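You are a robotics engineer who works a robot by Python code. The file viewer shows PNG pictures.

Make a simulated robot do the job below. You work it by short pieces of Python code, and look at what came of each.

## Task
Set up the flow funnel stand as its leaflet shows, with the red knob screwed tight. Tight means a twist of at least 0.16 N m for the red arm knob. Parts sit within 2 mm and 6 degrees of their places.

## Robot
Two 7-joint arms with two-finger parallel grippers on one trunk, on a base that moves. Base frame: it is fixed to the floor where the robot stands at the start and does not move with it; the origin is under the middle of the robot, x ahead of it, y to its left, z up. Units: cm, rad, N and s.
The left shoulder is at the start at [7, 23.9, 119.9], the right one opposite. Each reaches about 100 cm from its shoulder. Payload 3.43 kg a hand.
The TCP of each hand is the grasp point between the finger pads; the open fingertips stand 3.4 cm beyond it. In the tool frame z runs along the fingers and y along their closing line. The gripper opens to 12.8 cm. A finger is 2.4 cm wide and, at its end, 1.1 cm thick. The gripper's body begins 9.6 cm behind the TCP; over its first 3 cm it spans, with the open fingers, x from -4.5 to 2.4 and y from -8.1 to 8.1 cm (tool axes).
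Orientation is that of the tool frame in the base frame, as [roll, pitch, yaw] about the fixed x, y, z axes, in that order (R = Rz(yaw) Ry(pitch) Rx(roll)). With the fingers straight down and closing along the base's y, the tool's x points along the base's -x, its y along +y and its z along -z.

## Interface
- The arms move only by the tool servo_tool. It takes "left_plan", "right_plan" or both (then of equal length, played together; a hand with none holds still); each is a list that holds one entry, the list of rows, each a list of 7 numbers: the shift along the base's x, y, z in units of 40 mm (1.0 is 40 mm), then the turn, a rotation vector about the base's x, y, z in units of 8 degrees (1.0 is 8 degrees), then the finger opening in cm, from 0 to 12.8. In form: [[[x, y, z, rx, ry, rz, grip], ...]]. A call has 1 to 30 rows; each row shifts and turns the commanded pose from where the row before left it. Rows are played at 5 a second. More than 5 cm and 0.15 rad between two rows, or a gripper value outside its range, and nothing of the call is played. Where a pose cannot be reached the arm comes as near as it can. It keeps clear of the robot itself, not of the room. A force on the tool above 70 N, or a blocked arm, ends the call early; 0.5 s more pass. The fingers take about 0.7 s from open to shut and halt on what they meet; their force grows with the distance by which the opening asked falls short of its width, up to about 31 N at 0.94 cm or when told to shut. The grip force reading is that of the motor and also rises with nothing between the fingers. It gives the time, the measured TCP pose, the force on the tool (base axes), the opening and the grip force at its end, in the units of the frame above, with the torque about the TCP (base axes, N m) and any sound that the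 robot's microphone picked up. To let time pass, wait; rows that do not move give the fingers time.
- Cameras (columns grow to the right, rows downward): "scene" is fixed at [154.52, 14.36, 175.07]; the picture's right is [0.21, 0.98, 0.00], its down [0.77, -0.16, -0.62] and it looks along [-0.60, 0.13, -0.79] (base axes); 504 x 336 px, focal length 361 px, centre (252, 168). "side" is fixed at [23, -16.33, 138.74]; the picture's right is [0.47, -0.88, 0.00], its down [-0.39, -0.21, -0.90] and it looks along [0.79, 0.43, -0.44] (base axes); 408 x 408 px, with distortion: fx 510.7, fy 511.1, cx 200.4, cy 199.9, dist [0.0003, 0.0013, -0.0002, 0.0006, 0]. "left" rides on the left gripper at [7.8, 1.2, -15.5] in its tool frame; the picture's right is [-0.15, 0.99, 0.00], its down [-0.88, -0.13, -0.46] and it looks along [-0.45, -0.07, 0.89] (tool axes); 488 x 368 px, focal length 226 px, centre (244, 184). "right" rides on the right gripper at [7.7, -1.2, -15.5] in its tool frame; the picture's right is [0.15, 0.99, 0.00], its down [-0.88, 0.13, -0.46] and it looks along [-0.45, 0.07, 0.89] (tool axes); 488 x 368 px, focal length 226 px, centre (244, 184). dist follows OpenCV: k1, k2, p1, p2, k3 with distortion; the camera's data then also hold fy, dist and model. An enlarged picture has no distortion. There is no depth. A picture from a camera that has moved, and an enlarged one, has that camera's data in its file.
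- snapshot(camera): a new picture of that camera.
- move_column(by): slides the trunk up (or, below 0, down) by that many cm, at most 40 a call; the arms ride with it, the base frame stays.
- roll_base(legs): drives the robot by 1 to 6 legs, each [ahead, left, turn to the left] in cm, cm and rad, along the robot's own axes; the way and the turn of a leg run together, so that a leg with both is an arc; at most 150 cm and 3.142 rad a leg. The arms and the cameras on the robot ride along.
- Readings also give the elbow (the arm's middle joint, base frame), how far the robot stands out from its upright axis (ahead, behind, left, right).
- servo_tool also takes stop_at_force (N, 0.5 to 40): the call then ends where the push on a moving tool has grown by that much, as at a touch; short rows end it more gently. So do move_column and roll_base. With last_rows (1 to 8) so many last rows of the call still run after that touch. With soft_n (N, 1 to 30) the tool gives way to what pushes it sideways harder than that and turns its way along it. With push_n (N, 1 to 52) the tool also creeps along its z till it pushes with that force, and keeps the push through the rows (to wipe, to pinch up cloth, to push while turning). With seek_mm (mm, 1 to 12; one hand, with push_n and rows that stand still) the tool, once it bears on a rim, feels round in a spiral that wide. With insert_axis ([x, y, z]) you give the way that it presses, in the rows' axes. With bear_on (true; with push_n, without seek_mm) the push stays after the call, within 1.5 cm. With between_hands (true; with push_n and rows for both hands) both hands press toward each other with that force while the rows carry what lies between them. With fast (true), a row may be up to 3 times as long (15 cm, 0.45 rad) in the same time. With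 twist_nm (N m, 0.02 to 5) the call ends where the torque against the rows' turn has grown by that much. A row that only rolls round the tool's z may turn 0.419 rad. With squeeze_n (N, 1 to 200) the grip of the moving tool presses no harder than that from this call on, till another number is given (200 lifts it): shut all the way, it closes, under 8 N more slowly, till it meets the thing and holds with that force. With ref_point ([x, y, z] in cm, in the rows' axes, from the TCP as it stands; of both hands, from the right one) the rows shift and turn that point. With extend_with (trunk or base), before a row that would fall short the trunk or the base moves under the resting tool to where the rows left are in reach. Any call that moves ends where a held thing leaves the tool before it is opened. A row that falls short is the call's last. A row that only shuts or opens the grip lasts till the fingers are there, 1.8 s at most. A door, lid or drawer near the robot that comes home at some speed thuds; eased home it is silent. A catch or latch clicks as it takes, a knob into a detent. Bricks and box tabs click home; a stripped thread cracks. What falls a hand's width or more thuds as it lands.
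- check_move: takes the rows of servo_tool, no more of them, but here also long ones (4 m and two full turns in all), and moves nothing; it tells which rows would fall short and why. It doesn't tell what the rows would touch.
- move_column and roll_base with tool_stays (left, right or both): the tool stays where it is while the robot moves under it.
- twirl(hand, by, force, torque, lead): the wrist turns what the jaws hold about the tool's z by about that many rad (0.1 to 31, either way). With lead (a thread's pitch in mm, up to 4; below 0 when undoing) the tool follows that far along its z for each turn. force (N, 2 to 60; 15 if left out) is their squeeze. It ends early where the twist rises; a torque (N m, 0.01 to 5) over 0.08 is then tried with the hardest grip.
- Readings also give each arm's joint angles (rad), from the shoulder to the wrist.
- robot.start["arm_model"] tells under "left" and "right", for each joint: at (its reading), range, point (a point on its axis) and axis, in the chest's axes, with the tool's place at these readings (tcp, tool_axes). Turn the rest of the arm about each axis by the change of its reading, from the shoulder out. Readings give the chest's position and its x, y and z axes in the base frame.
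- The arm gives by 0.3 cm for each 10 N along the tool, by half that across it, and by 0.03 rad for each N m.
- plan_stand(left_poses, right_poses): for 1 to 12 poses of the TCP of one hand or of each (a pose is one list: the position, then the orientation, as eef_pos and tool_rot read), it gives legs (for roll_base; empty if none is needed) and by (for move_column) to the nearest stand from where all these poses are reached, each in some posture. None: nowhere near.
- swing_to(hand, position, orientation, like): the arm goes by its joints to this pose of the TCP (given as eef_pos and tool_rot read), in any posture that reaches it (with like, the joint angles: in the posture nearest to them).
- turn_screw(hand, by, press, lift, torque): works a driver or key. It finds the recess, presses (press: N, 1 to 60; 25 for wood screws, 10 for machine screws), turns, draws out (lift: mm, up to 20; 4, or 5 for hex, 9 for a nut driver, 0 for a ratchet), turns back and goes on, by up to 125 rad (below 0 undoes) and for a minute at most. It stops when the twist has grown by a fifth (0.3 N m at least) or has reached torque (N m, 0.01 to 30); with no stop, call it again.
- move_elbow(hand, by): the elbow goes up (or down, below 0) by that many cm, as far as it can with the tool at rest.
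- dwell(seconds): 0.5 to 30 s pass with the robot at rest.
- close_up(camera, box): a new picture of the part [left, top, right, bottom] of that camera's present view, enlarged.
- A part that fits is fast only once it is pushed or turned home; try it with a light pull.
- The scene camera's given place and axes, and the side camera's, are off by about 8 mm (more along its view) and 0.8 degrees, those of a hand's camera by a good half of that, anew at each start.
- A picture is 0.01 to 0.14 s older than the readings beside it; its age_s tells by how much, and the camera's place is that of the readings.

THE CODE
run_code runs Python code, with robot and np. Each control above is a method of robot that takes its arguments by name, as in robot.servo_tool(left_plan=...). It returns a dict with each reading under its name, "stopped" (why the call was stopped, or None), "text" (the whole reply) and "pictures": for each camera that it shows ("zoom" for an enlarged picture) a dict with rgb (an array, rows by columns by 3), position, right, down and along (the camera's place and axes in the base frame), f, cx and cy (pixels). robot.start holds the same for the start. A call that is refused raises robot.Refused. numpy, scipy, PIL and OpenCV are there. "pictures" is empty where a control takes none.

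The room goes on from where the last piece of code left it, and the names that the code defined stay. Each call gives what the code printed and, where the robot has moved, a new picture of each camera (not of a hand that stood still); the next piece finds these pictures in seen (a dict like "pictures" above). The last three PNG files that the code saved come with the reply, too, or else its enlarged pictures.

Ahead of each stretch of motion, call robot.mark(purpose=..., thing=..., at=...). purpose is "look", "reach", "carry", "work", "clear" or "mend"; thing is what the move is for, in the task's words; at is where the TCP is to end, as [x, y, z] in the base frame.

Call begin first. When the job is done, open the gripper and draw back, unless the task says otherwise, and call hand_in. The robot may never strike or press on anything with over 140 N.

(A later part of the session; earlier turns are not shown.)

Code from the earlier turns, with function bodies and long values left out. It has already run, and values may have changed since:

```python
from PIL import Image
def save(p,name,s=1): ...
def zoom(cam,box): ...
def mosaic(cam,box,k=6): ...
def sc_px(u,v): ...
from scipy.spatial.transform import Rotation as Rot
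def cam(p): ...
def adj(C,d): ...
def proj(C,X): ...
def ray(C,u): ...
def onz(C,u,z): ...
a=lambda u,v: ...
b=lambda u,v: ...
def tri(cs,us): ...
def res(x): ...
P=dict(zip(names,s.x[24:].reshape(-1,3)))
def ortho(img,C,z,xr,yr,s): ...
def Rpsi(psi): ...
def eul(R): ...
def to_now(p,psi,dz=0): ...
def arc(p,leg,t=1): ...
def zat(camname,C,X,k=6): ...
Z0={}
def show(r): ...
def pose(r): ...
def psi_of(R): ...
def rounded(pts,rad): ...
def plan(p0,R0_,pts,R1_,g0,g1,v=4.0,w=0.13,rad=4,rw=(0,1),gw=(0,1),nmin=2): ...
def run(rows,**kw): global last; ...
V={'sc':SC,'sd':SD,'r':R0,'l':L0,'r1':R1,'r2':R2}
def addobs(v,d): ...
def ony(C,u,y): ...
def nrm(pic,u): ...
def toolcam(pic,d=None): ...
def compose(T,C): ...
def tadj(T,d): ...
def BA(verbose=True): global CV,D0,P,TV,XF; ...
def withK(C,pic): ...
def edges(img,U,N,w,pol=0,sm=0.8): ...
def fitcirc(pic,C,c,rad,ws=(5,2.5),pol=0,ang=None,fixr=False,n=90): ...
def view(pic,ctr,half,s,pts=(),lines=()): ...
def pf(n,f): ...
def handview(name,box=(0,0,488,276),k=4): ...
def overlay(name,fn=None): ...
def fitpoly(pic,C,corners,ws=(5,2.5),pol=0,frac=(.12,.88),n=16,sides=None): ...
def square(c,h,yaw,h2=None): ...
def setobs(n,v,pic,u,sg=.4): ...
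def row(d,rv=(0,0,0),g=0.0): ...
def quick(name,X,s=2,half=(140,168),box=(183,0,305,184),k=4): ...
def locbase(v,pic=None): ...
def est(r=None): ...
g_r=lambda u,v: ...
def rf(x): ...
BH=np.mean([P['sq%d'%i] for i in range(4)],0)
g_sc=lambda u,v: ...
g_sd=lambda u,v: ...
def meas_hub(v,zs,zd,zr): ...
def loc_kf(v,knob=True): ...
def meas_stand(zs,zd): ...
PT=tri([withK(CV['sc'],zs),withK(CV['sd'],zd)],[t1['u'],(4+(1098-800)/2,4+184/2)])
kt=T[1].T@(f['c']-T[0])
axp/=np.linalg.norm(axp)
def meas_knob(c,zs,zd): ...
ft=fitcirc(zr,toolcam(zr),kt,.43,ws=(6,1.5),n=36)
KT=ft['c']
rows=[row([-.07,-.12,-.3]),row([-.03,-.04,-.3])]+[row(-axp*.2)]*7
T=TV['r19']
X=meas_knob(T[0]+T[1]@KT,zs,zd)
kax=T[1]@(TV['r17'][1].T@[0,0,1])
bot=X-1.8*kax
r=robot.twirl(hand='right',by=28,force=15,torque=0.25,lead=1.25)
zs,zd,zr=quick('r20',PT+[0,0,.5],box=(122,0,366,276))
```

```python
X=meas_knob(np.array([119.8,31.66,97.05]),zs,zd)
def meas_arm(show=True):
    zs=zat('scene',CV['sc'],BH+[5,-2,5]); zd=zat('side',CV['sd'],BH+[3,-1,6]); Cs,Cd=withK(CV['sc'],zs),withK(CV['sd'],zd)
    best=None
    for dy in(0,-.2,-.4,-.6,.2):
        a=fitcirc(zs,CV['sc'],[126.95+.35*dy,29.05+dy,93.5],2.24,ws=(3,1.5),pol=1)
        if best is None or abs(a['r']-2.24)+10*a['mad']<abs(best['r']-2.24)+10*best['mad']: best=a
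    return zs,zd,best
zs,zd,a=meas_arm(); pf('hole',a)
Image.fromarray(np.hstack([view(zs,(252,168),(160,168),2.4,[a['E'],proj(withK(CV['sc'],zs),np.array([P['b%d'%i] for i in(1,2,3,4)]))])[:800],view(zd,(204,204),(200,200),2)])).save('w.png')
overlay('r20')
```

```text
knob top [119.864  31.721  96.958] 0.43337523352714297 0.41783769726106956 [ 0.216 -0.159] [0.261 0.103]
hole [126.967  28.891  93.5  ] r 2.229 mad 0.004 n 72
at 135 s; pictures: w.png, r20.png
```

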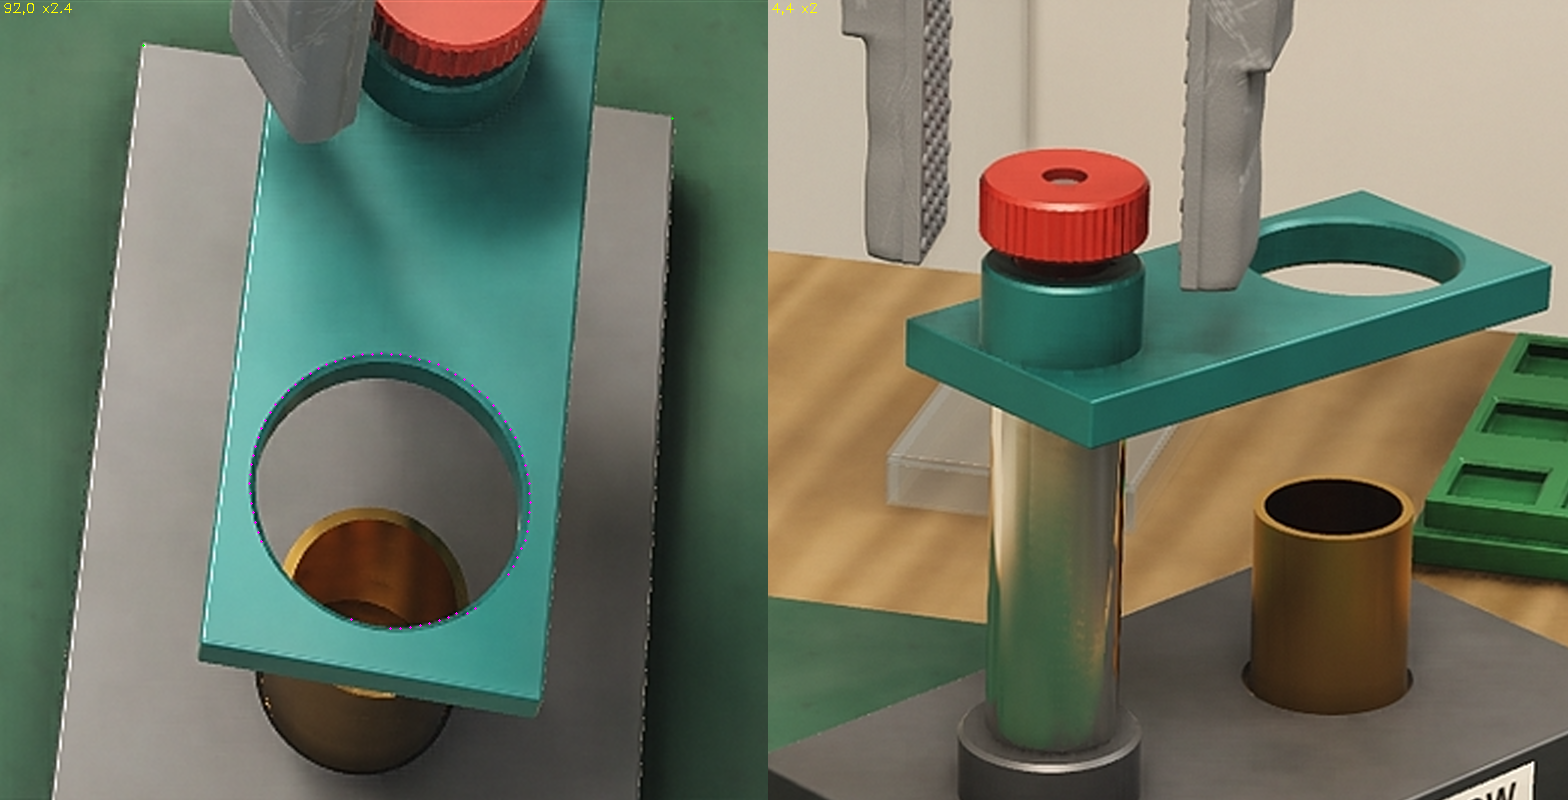

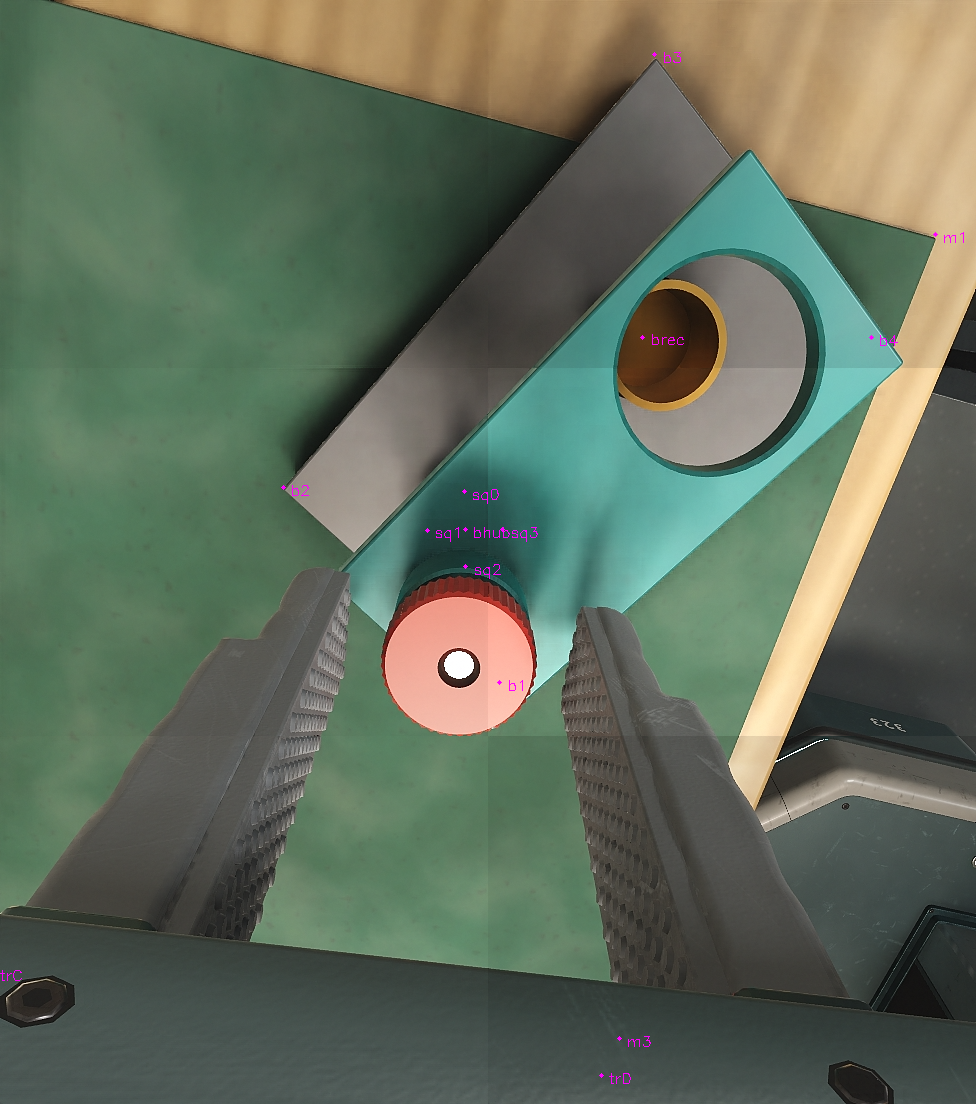

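```python
addobs('r20',dict(b2=(285,489),b3=(657,59),m1=(936,238))); BA(['b2','b3','m1'])
b_=fitcirc(V['r20'],CV['r20'],a['c'],2.24,ws=(5,2),pol=1); pf('hole hand',b_)
a=fitcirc(zs,CV['sc'],b_['c'],2.24,ws=(2,1.2),pol=1,ang=[(60,260)]); pf('hole scene',a)
HOLE=tri([withK(CV['sc'],zs),CV['r20']],[a['u'],b_['u']]); print('hole',HOLE,'recess',P['brec'])
pf('hole hand',fitcirc(V['r20'],CV['r20'],HOLE,2.24,ws=(2,2),pol=1)); pf('bore',fitcirc(V['r20'],CV['r20'],HOLE-[0,0,.12],2.12,ws=(2,2),pol=1,ang=[(-120,-30)]))
pic=Z0['sd','fun']; Cd=withK(CV['sd'],pic); Fc=P['fun']; sc_=640/214
def on_cyl(C,u,c,rad):
    d=ray(C,u); o=C['c']-c; A=d[0]**2+d[1]**2; B=2*(o[0]*d[0]+o[1]*d[1]); Cq=o[0]**2+o[1]**2-rad**2
    return C['c']+d*(-B-np.sqrt(B*B-4*A*Cq))/2/A
for u,rad in(((915,366),2.6),((915,468),2.6),((950,499),2.05)): print(on_cyl(Cd,(97+(u[0]-640)/sc_,103+u[1]/sc_),Fc,rad))
def circ(c,rad,n=60): t=np.linspace(0,2*np.pi,n); return np.array(c)+rad*np.stack([np.cos(t),np.sin(t),0*t],1)
Image.fromarray(view(pic,(204,210),(107,107),4,[proj(Cd,circ(Fc-[0,0,1.3],2.6)),proj(Cd,circ(Fc-[0,0,2.1],2.05))])).save('w.png')
p,Rm=TV['r20']
rows=plan(p,Rm,[[p[0],p[1],104],[Fc[0]+.15,Fc[1],98.5],[Fc[0]+.15,Fc[1],92.3]],Rpsi(-160),4.84,7.2,v=4.3,rad=[3,4],rw=(.1,.9),gw=(.2,.6)); print(len(rows),np.cumsum(np.array(rows)[:4,:3]*4,0))
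print(robot.check_move(right_plan=[rows])['text'])
```

```text
cost 81.2 n 369 mount [0.513 0.566 0.668 0.293 0.558 0.238] sd [0.026 0.032 0.071 0.124 0.108 0.092] [ 1.179  0.066 -0.075  0.007 -0.021]
r18 true-read [ 0.006  0.094  0.046 -0.418  1.696 -0.619] true-cam [-0.006 -0.094 -0.046] [-0.293 -1.331  0.258]
r19 true-read [ 0.112  0.051 -0.001 -0.596  1.395 -0.997] true-cam [-0.112 -0.051  0.001] [ 0.126 -0.476  0.715]
r20 true-read [-0.023 -0.002  0.032  1.486 -1.057  0.333] true-cam [ 0.05   0.073 -0.015] [-0.131  0.178  0.267]
b2 [118.115  37.659  84.055] {'sc': 0.2, 'sd': 1.5, 'r4': 0.9, 'r8': 0.5, 'r20': 0.2}
b3 [133.032  32.056  84.05 ] {'sc': 0.9, 'sd': 0.7, 'r20': 0.2}
m1 [132.972  21.928  82.056] {'sc': 0.6, 'sd': 0.6, 'r20': 0.2}
hole hand [126.899  28.927  93.5  ] r 2.213 mad 0.006 n 90
hole scene [126.953  28.871  93.5  ] r 2.226 mad 0.001 n 50
hole [126.903  28.895  93.358] recess [126.806  29.091  84.074]
hole hand [126.9    28.892  93.358] r 2.228 mad 0.006 n 90
bore [126.883  28.909  93.238] r 2.148 mad 0.001 n 23
[83.639 31.482 86.868]
[83.603 31.561 85.644]
[84.188 31.616 84.89 ]
13 [[ 0.     0.     0.716]
 [-0.046  0.001  2.861]
 [-2.55   0.07   4.772]
 [-6.79   0.186  4.099]]
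every row is in reach
at 135 s; pictures: scene, side, w.png
```

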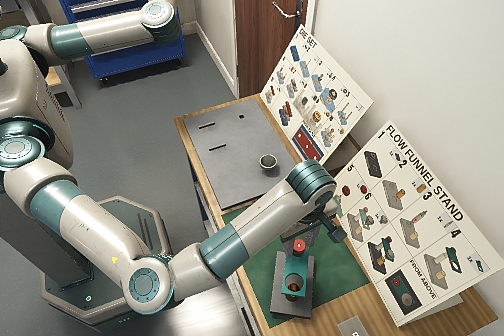

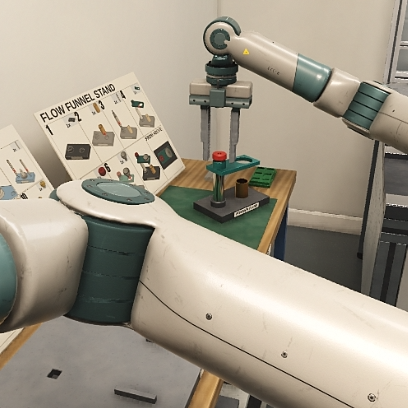

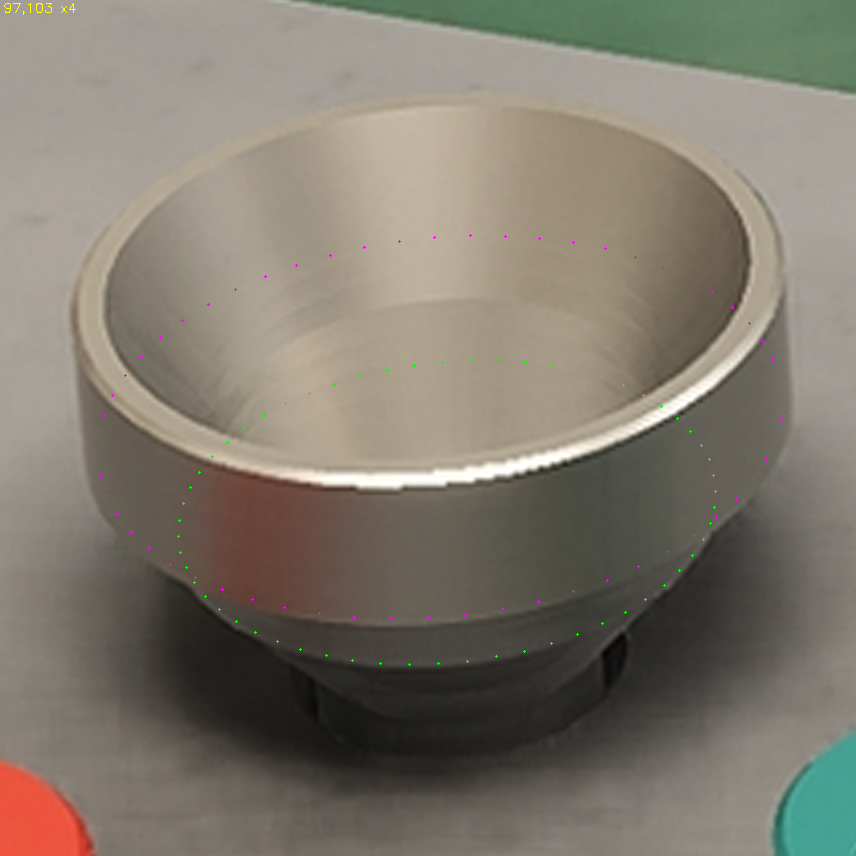

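```python
robot.mark(purpose='reach',thing='funnel',at=[float(Fc[0]),float(Fc[1]),89.3])
r=run(rows)
v='r21'; handview(v,(122,0,366,276)); overlay(v)
f=fitcirc(V[v],CV[v],P['fun'],2.44,ws=(5,1.5),pol=1); pf('fun',f); print(P['fun'])
```

```text
time_s: 138.7
right_eef_pos: [86.19, 32.62, 92.36]
right_tool_rot: [-3.14, 0.005, 0.356]
right_force: [0.2, 0.1, -0.3]
right_moment: [-0.02, 0.02, -0.02]
right_opening: 7.22
right_grip_force: 0.0
right_joint angles: [1.588, 0.691, -1.475, 1.52, -1.564, 1.672, 2.22]
right_elbow: [112.74, 11.38, 112.67]
right joints allow a turn about the tool's z of: [0.698, -5.061]
chest position: [72.17, -38.0, 111.83]
r21 read [86.19 32.62 92.36] cam [86.091 32.712 92.384] psi -159.67 z axis [-0.005  0.001 -1.   ]
fun [86.    32.694 87.021] r 2.432 mad 0.005 n 90
[85.987 32.599 87.021]
at 139 s; pictures: scene, right, side, r21.png
```

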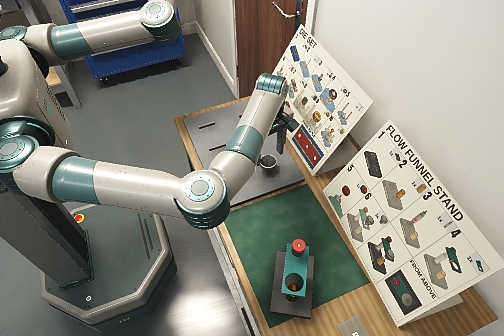

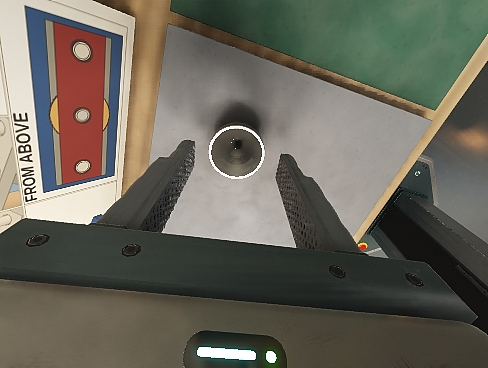

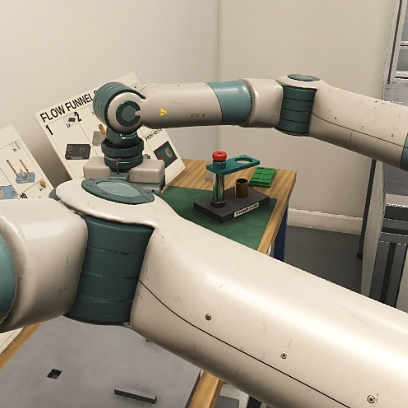

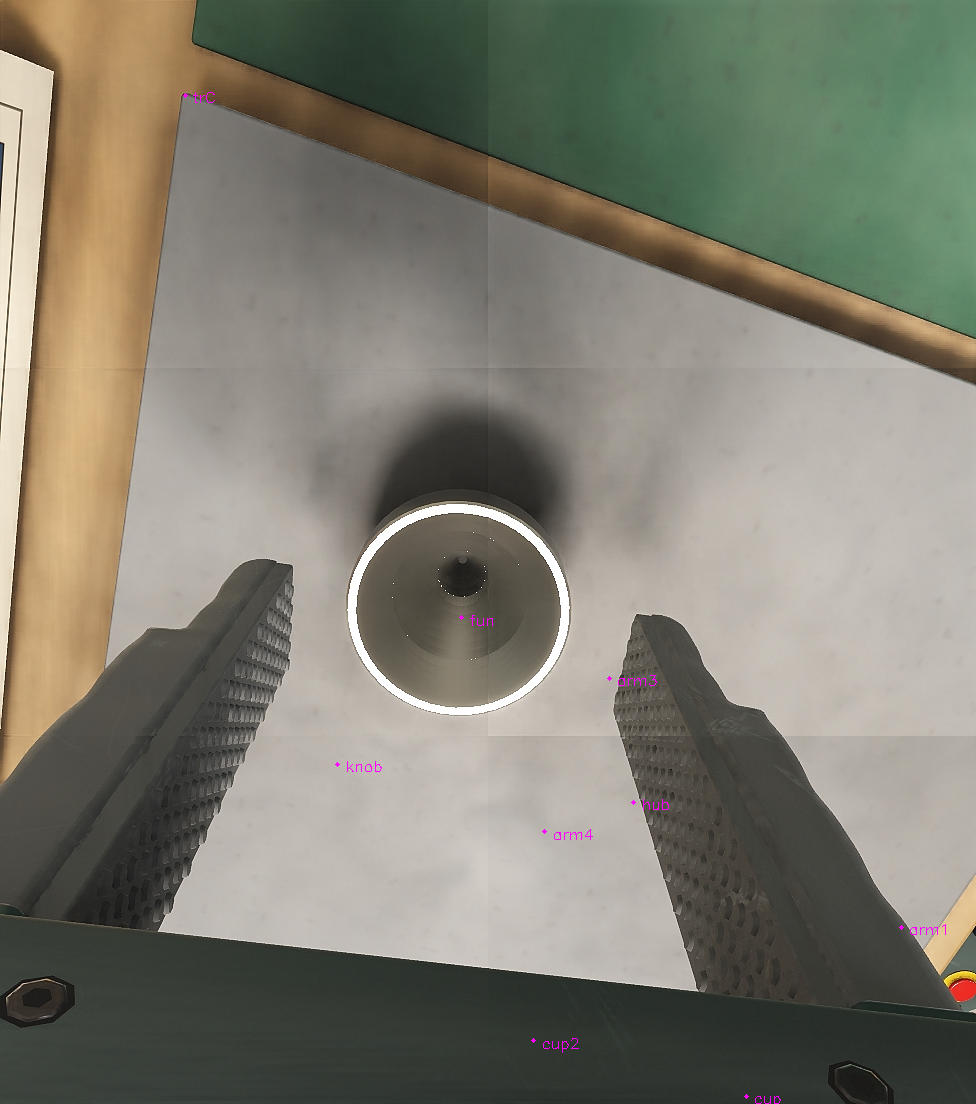

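```python
p,Rm=TV['r21']; c=f['c']
rows=plan(p,Rm,[[c[0]+.03,c[1],91.3],[c[0]+.03,c[1],89.3]],Rpsi(-160),7.2,7.2,v=1.2,rad=.8,rw=(0,.5))
r=run(rows); p,Rm=est(); print(p); assert 89.1<p[2]<89.55
r=run([row([0,0,0],g=0)],squeeze_n=20)
assert 4.8<r['right_opening']<5.4
p,Rm=est(); FT=Rm.T@(P['fun']-p); FAX=Rm.T@[0,0,1]; print('funnel in tool',FT)
robot.mark(purpose='carry',thing='funnel',at=[float(HOLE[0]),float(HOLE[1]),97.0])
axf=np.array([.025,-.011,1]); axf/=np.linalg.norm(axf)
Rt=Rot.from_rotvec(np.cross([0,0,1],axf)*.8).as_matrix()@Rpsi(-160)
tx,ty=HOLE[0]+.12-.15,HOLE[1]-.03
rows=plan(p,Rm,[[p[0],p[1],100],[107,30.7,107.3],[tx,ty,107.3],[tx,ty,99.8]],Rt,0,0,v=4.2,rad=[5,6,3.5],rw=(.12,.85)); print(len(rows))
r=run(rows)
zs,zd,zr=quick('r22',HOLE+[0,0,2],box=(122,0,366,276))
```

```text
time_s: 139.9
right_eef_pos: [86.04, 32.54, 89.39]
right_tool_rot: [3.139, -0.001, 0.346]
right_force: [0.4, 0.2, 0.5]
right_moment: [0.01, -0.02, -0.01]
right_opening: 7.22
right_grip_force: 0.1
right_joint angles: [1.546, 0.686, -1.489, 1.52, -1.595, 1.637, 2.232]
right_elbow: [112.58, 11.64, 111.2]
right joints allow a turn about the tool's z of: [0.698, -5.236]
chest position: [72.17, -37.99, 111.83]
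[86.036 32.593 89.375]
time_s: 141.9
right_eef_pos: [86.03, 32.5, 89.36]
right_tool_rot: [3.141, -0.002, 0.347]
right_force: [-0.9, -0.6, 0.7]
right_mean force: [-0.05, -0.36, 0.5]
right_moment: [-0.02, 0.0, -0.04]
right_opening: 5.28
right_grip_force: 18.8
right_joint angles: [1.546, 0.688, -1.489, 1.525, -1.599, 1.634, 2.236]
right_elbow: [112.75, 11.08, 111.08]
right joints allow a turn about the tool's z of: [0.698, -5.061]
chest position: [72.17, -38.0, 111.83]
funnel in tool [ 0.008 -0.157  2.312]
17
time_s: 146.4
right_eef_pos: [126.89, 29.07, 99.83]
right_tool_rot: [-3.128, 0.013, 0.349]
right_force: [-1.0, -0.2, -1.0]
right_moment: [0.03, -0.02, -0.04]
right_opening: 5.28
right_grip_force: 18.7
right_joint angles: [1.843, 1.239, -1.621, 1.264, -1.536, 1.78, 1.424]
right_elbow: [130.38, -4.29, 116.1]
right joints allow a turn about the tool's z of: [1.571, -4.363]
chest position: [72.35, -38.06, 111.86]
r22 read [126.89  29.07  99.83] cam [126.909  28.938  99.844] psi -160.08 z axis [-0.017  0.009 -1.   ]
at 146 s; pictures: scene, right, side, w.png
```

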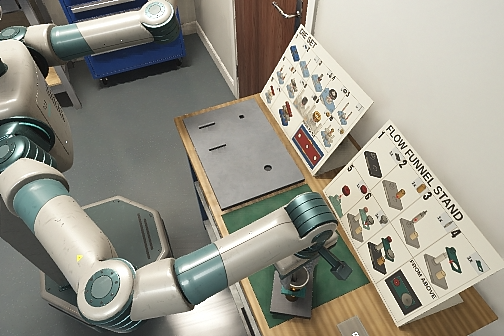

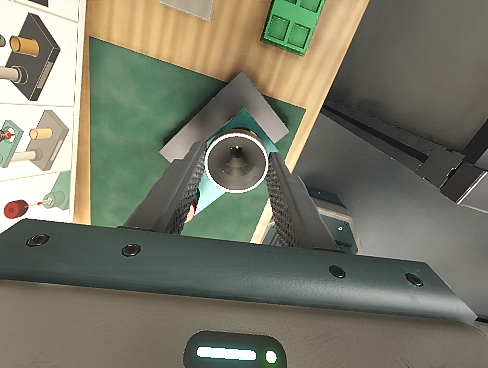

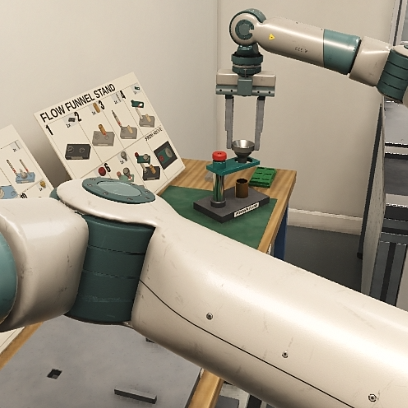

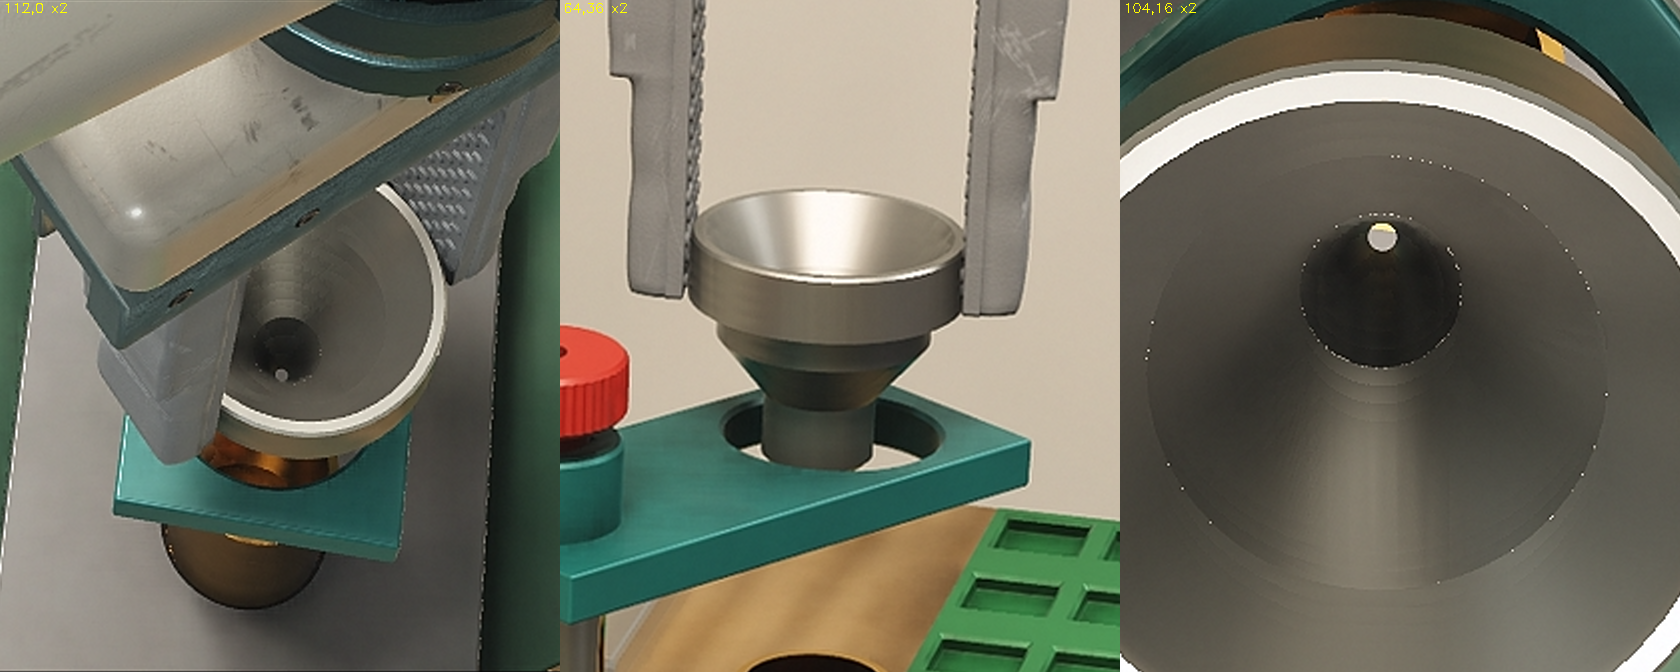

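```python
T=TV['r22']; ft=fitcirc(V['r22'],toolcam(V['r22']),[0,0,2.33],2.44,ws=(6,1.5),pol=1); pf('tool',ft); FT=ft['c']
c=T[0]+T[1]@FT
a=fitcirc(zs,CV['sc'],c,2.44,ws=(3,1.5),pol=1,ang=[(-50,110)],fixr=True); b_=fitcirc(zd,CV['sd'],a['c'],2.44,ws=(2.5,1.2),fixr=True); pf('sc',a); pf('sd',b_)
X=tri([withK(CV['sc'],zs),withK(CV['sd'],zd)],[a['u'],b_['u']]); print('top',X,'by readings',c)
fax=T[1]@FAX; seat=X-1.37*fax; print('seat',seat,'hole',HOLE,'offset',HOLE-seat,fax)
Cd=withK(CV['sd'],zd); Cs=withK(CV['sc'],zs)
Image.fromarray(np.hstack([view(zs,(252,180),(100,100),4,[a['E'],proj(Cs,circ(HOLE,2.24))]),view(zd,(204,204),(100,100),4,[proj(Cd,circ(X,2.44)),proj(Cd,circ(HOLE,2.24))])])).save('w.png')
```

```text
tool [-0.006 -0.005  2.33 ] r 2.440 mad 0.005 n 90
sc [126.944  29.051  97.508] r 2.440 mad 0.005 n 40
sd [126.898  29.014  97.508] r 2.440 mad 0.022 n 47
top [126.943  29.045  97.492] by readings [126.853  29.027  97.508]
seat [126.918  29.056  96.122] hole [126.903  28.895  93.358] offset [-0.015 -0.162 -2.764] [ 0.018 -0.009  1.   ]
at 146 s; pictures: w.png
```

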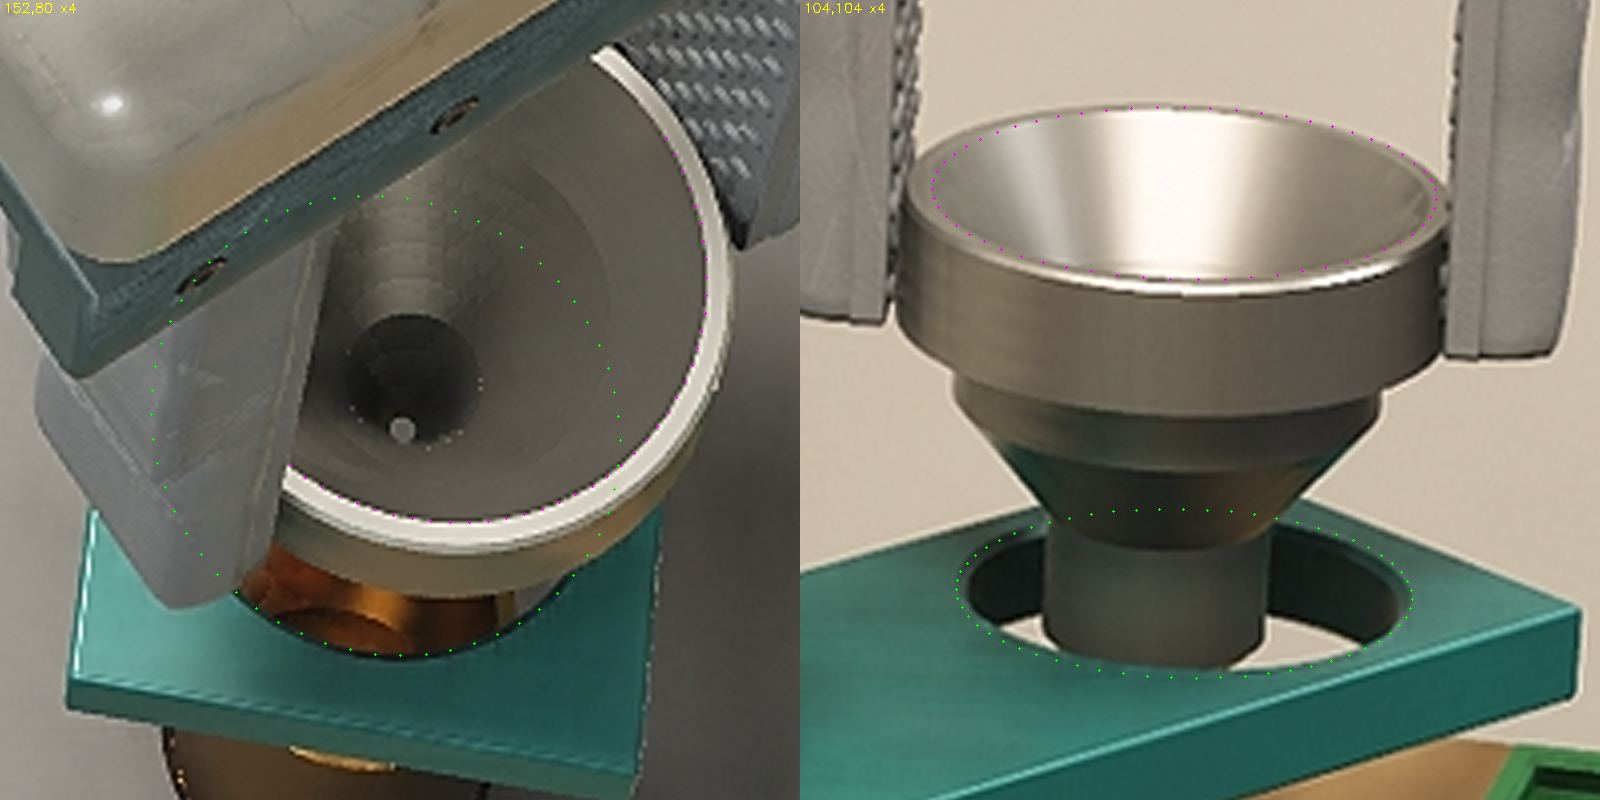

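```python
rows=[row([.02,-.08,-.4]),row([.01,-.05,-.5]),row([0,0,-.5]),row([0,0,-.4]),row([0,0,-.3]),row([0,0,-.25]),row([0,0,-.2]),row([0,0,-.12]),row([0,0,-.08])]
r=run(rows,stop_at_force=4)
zs,zd,zr=quick('r23',HOLE+[0,0,0],box=(122,0,366,276))
```

```text
time_s: 148.5
right_eef_pos: [126.83, 28.96, 97.14]
right_tool_rot: [-3.128, 0.013, 0.349]
right_force: [0.5, 0.4, -0.5]
right_moment: [-0.05, 0.02, 0.0]
right_opening: 5.28
right_grip_force: 18.1
right_joint angles: [1.796, 1.257, -1.625, 1.292, -1.534, 1.728, 1.436]
right_elbow: [130.75, -4.94, 115.23]
right joints allow a turn about the tool's z of: [1.571, -4.363]
chest position: [72.35, -38.07, 111.86]
r23 read [126.83  28.96  97.14] cam [126.757  28.975  97.111] psi -160.05 z axis [-0.016  0.009 -1.   ]
at 148 s; pictures: scene, right, side, w.png
```

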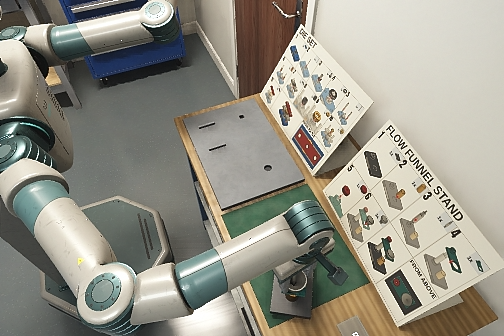

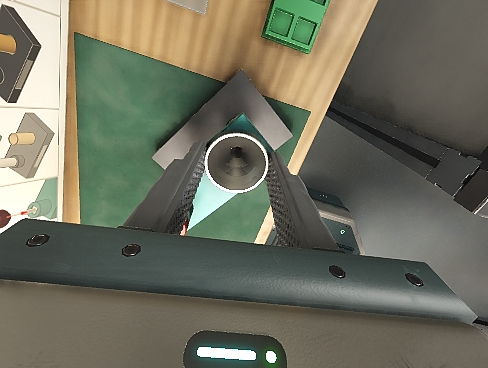

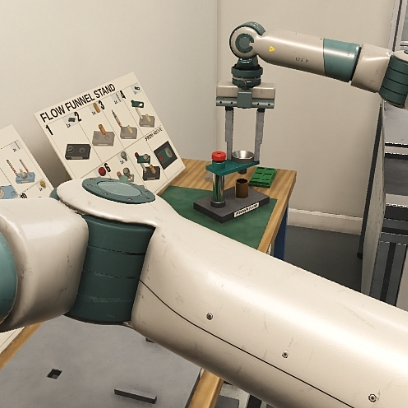

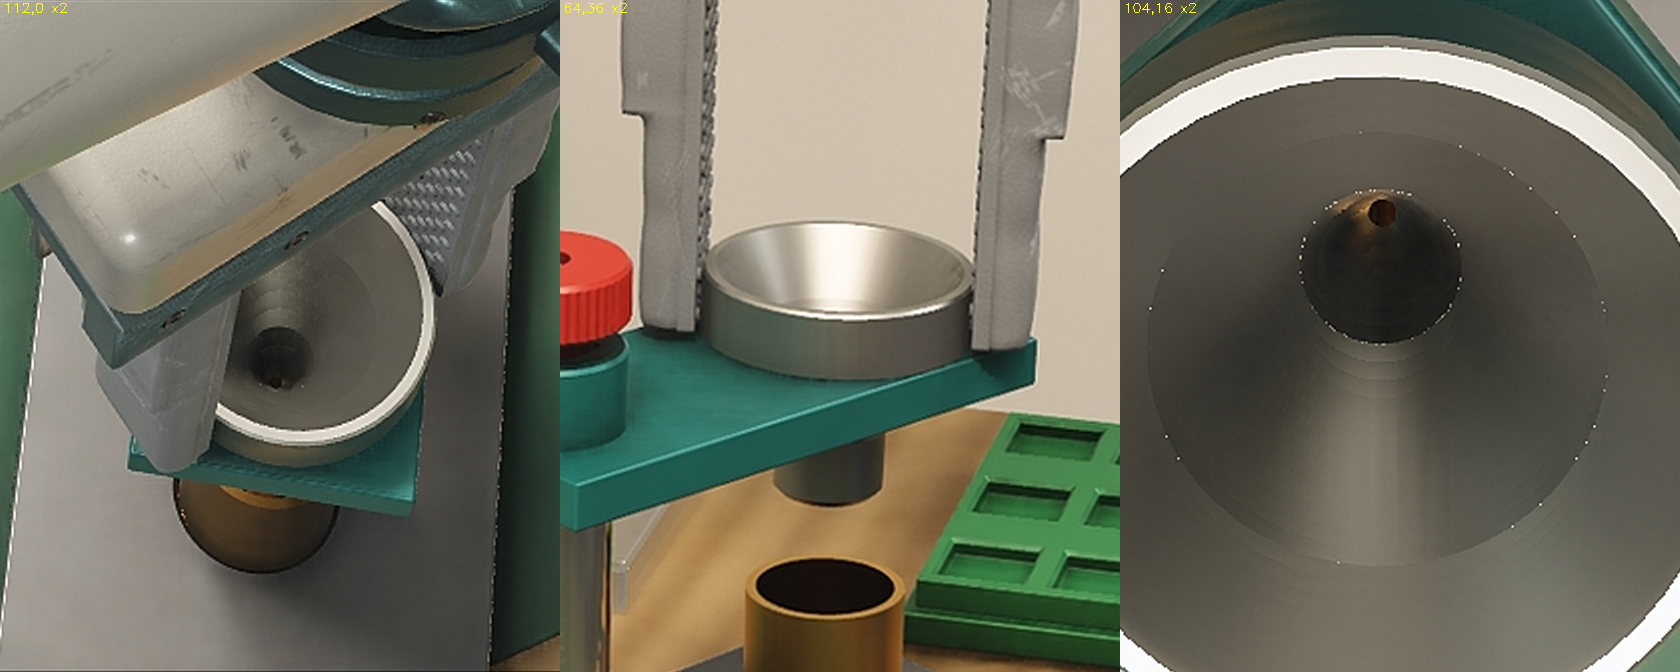

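```python
robot.mark(purpose='clear',thing='funnel',at=[108,14,111])
r=run([row([0,0,0],g=7.4)])
p,Rm=est()
rows=plan(p,Rm,[[p[0],p[1],108],[108,14,111]],Rpsi(-160),7.4,7.4,v=4,rad=5,rw=(.3,.9)); print(len(rows),np.cumsum(np.array(rows)[:5,:3]*4,0))
r=run(rows)
zs=zat('scene',CV['sc'],BH+[4.5,-1.7,6]); zd=zat('side',CV['sd'],BH+[4,-1.5,4.5]); Cs,Cd=withK(CV['sc'],zs),withK(CV['sd'],zd)
Xk=meas_knob(np.array([119.86,31.72,96.96]),zs,zd)
a=fitcirc(zs,CV['sc'],HOLE+[0,0,1.38],2.44,ws=(3,1.5),pol=1); b_=fitcirc(zd,CV['sd'],a['c'],2.44,ws=(2.5,1.2),fixr=True)
print('funnel top',tri([Cs,Cd],[a['u'],b_['u']]),'recess',P['brec'])
pf('cup',fitcirc(zd,CV['sd'],[126.87,29.11,87.93],1.4,ws=(3,1.5),pol=1))
Image.fromarray(np.hstack([view(zs,(252,168),(160,168),2.4,[proj(Cs,np.array([P['b%d'%i] for i in(1,2,3,4)]))])[:800],view(zd,(204,204),(200,200),2)])).save('w.png')
O9=mosaic('scene',[0,0,504,336],k=3); save(O9,'ov.png')
```

```text
time_s: 149.0
right_eef_pos: [126.89, 28.89, 97.12]
right_tool_rot: [-3.131, 0.015, 0.349]
right_force: [-0.5, -0.2, -0.5]
right_mean force: [0.2, -0.07, -0.37]
right_moment: [0.0, 0.03, -0.03]
right_opening: 7.36
right_grip_force: 0.1
right_joint angles: [1.794, 1.257, -1.625, 1.292, -1.532, 1.728, 1.435]
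right_elbow: [131.0, -4.93, 115.3]
right joints allow a turn about the tool's z of: [1.571, -4.363]
chest position: [72.34, -38.07, 111.86]
12 [[ 0.     0.     0.621]
 [ 0.     0.     2.484]
 [ 0.     0.     5.59 ]
 [-0.627 -0.494  9.176]
 [-2.955 -2.328 11.269]]
time_s: 151.9
right_eef_pos: [107.84, 13.95, 111.15]
right_tool_rot: [-3.139, 0.0, 0.354]
right_force: [0.4, 0.5, 0.0]
right_moment: [-0.02, 0.0, 0.01]
right_opening: 7.36
right_grip_force: 0.0
right_joint angles: [2.065, 1.246, -1.506, 1.951, -1.208, 1.993, 2.182]
right_elbow: [130.7, -6.41, 120.01]
right joints allow a turn about the tool's z of: [0.873, -5.061]
chest position: [72.26, -38.07, 111.8]
knob top [119.902  31.685  96.942] 0.42811048944221575 0.41943658969493725 [ 0.357 -0.263] [0.43  0.169]
funnel top [127.032  28.893  94.692] recess [126.806  29.091  84.074]
cup [126.834  29.094  87.93 ] r 1.388 mad 0.000 n 90
at 152 s; pictures: scene, right, side, w.png, ov.png
```

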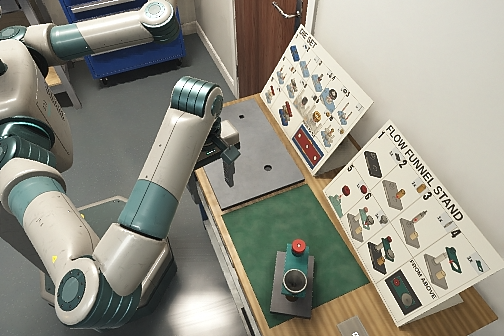

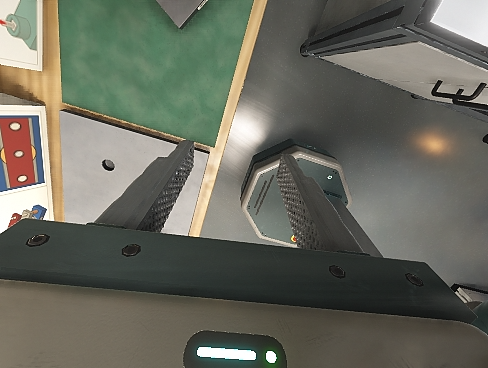

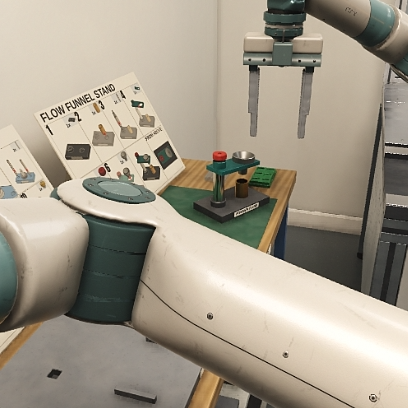

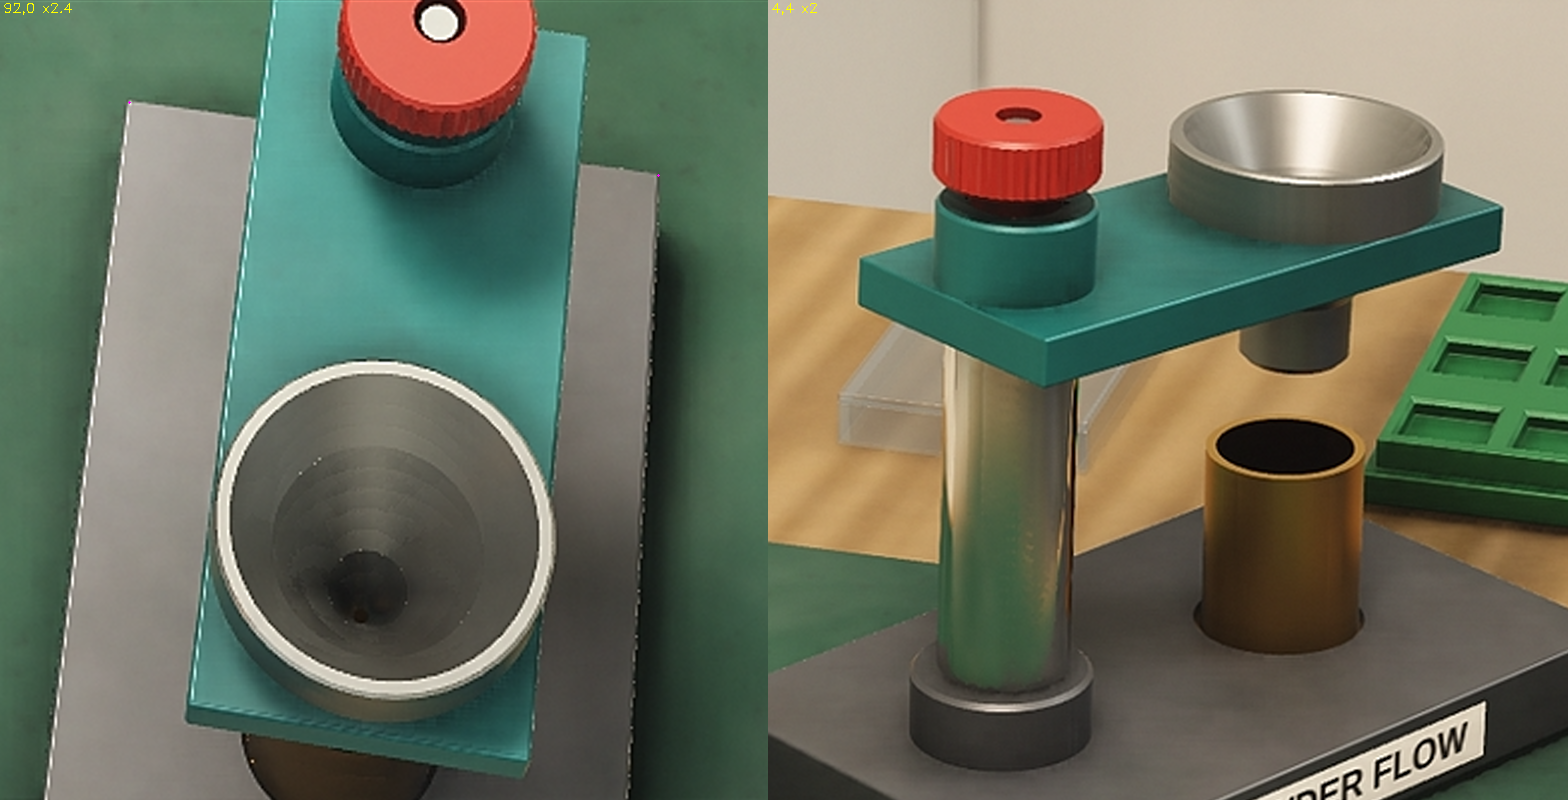

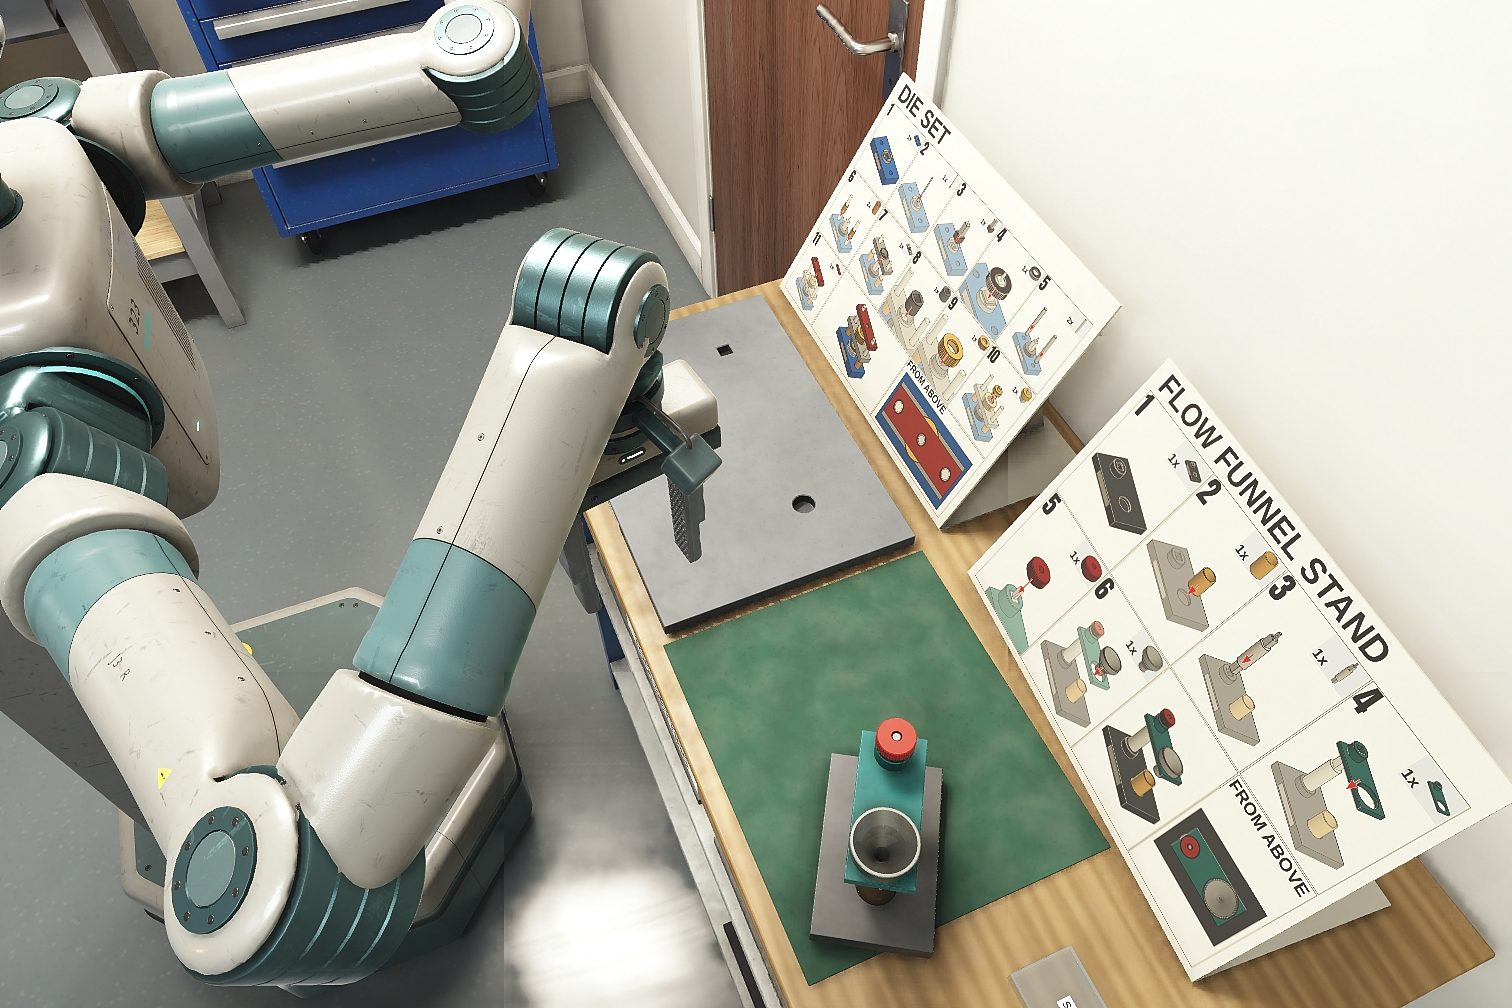

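Request:
hand_in()

```text
Handed in.
```

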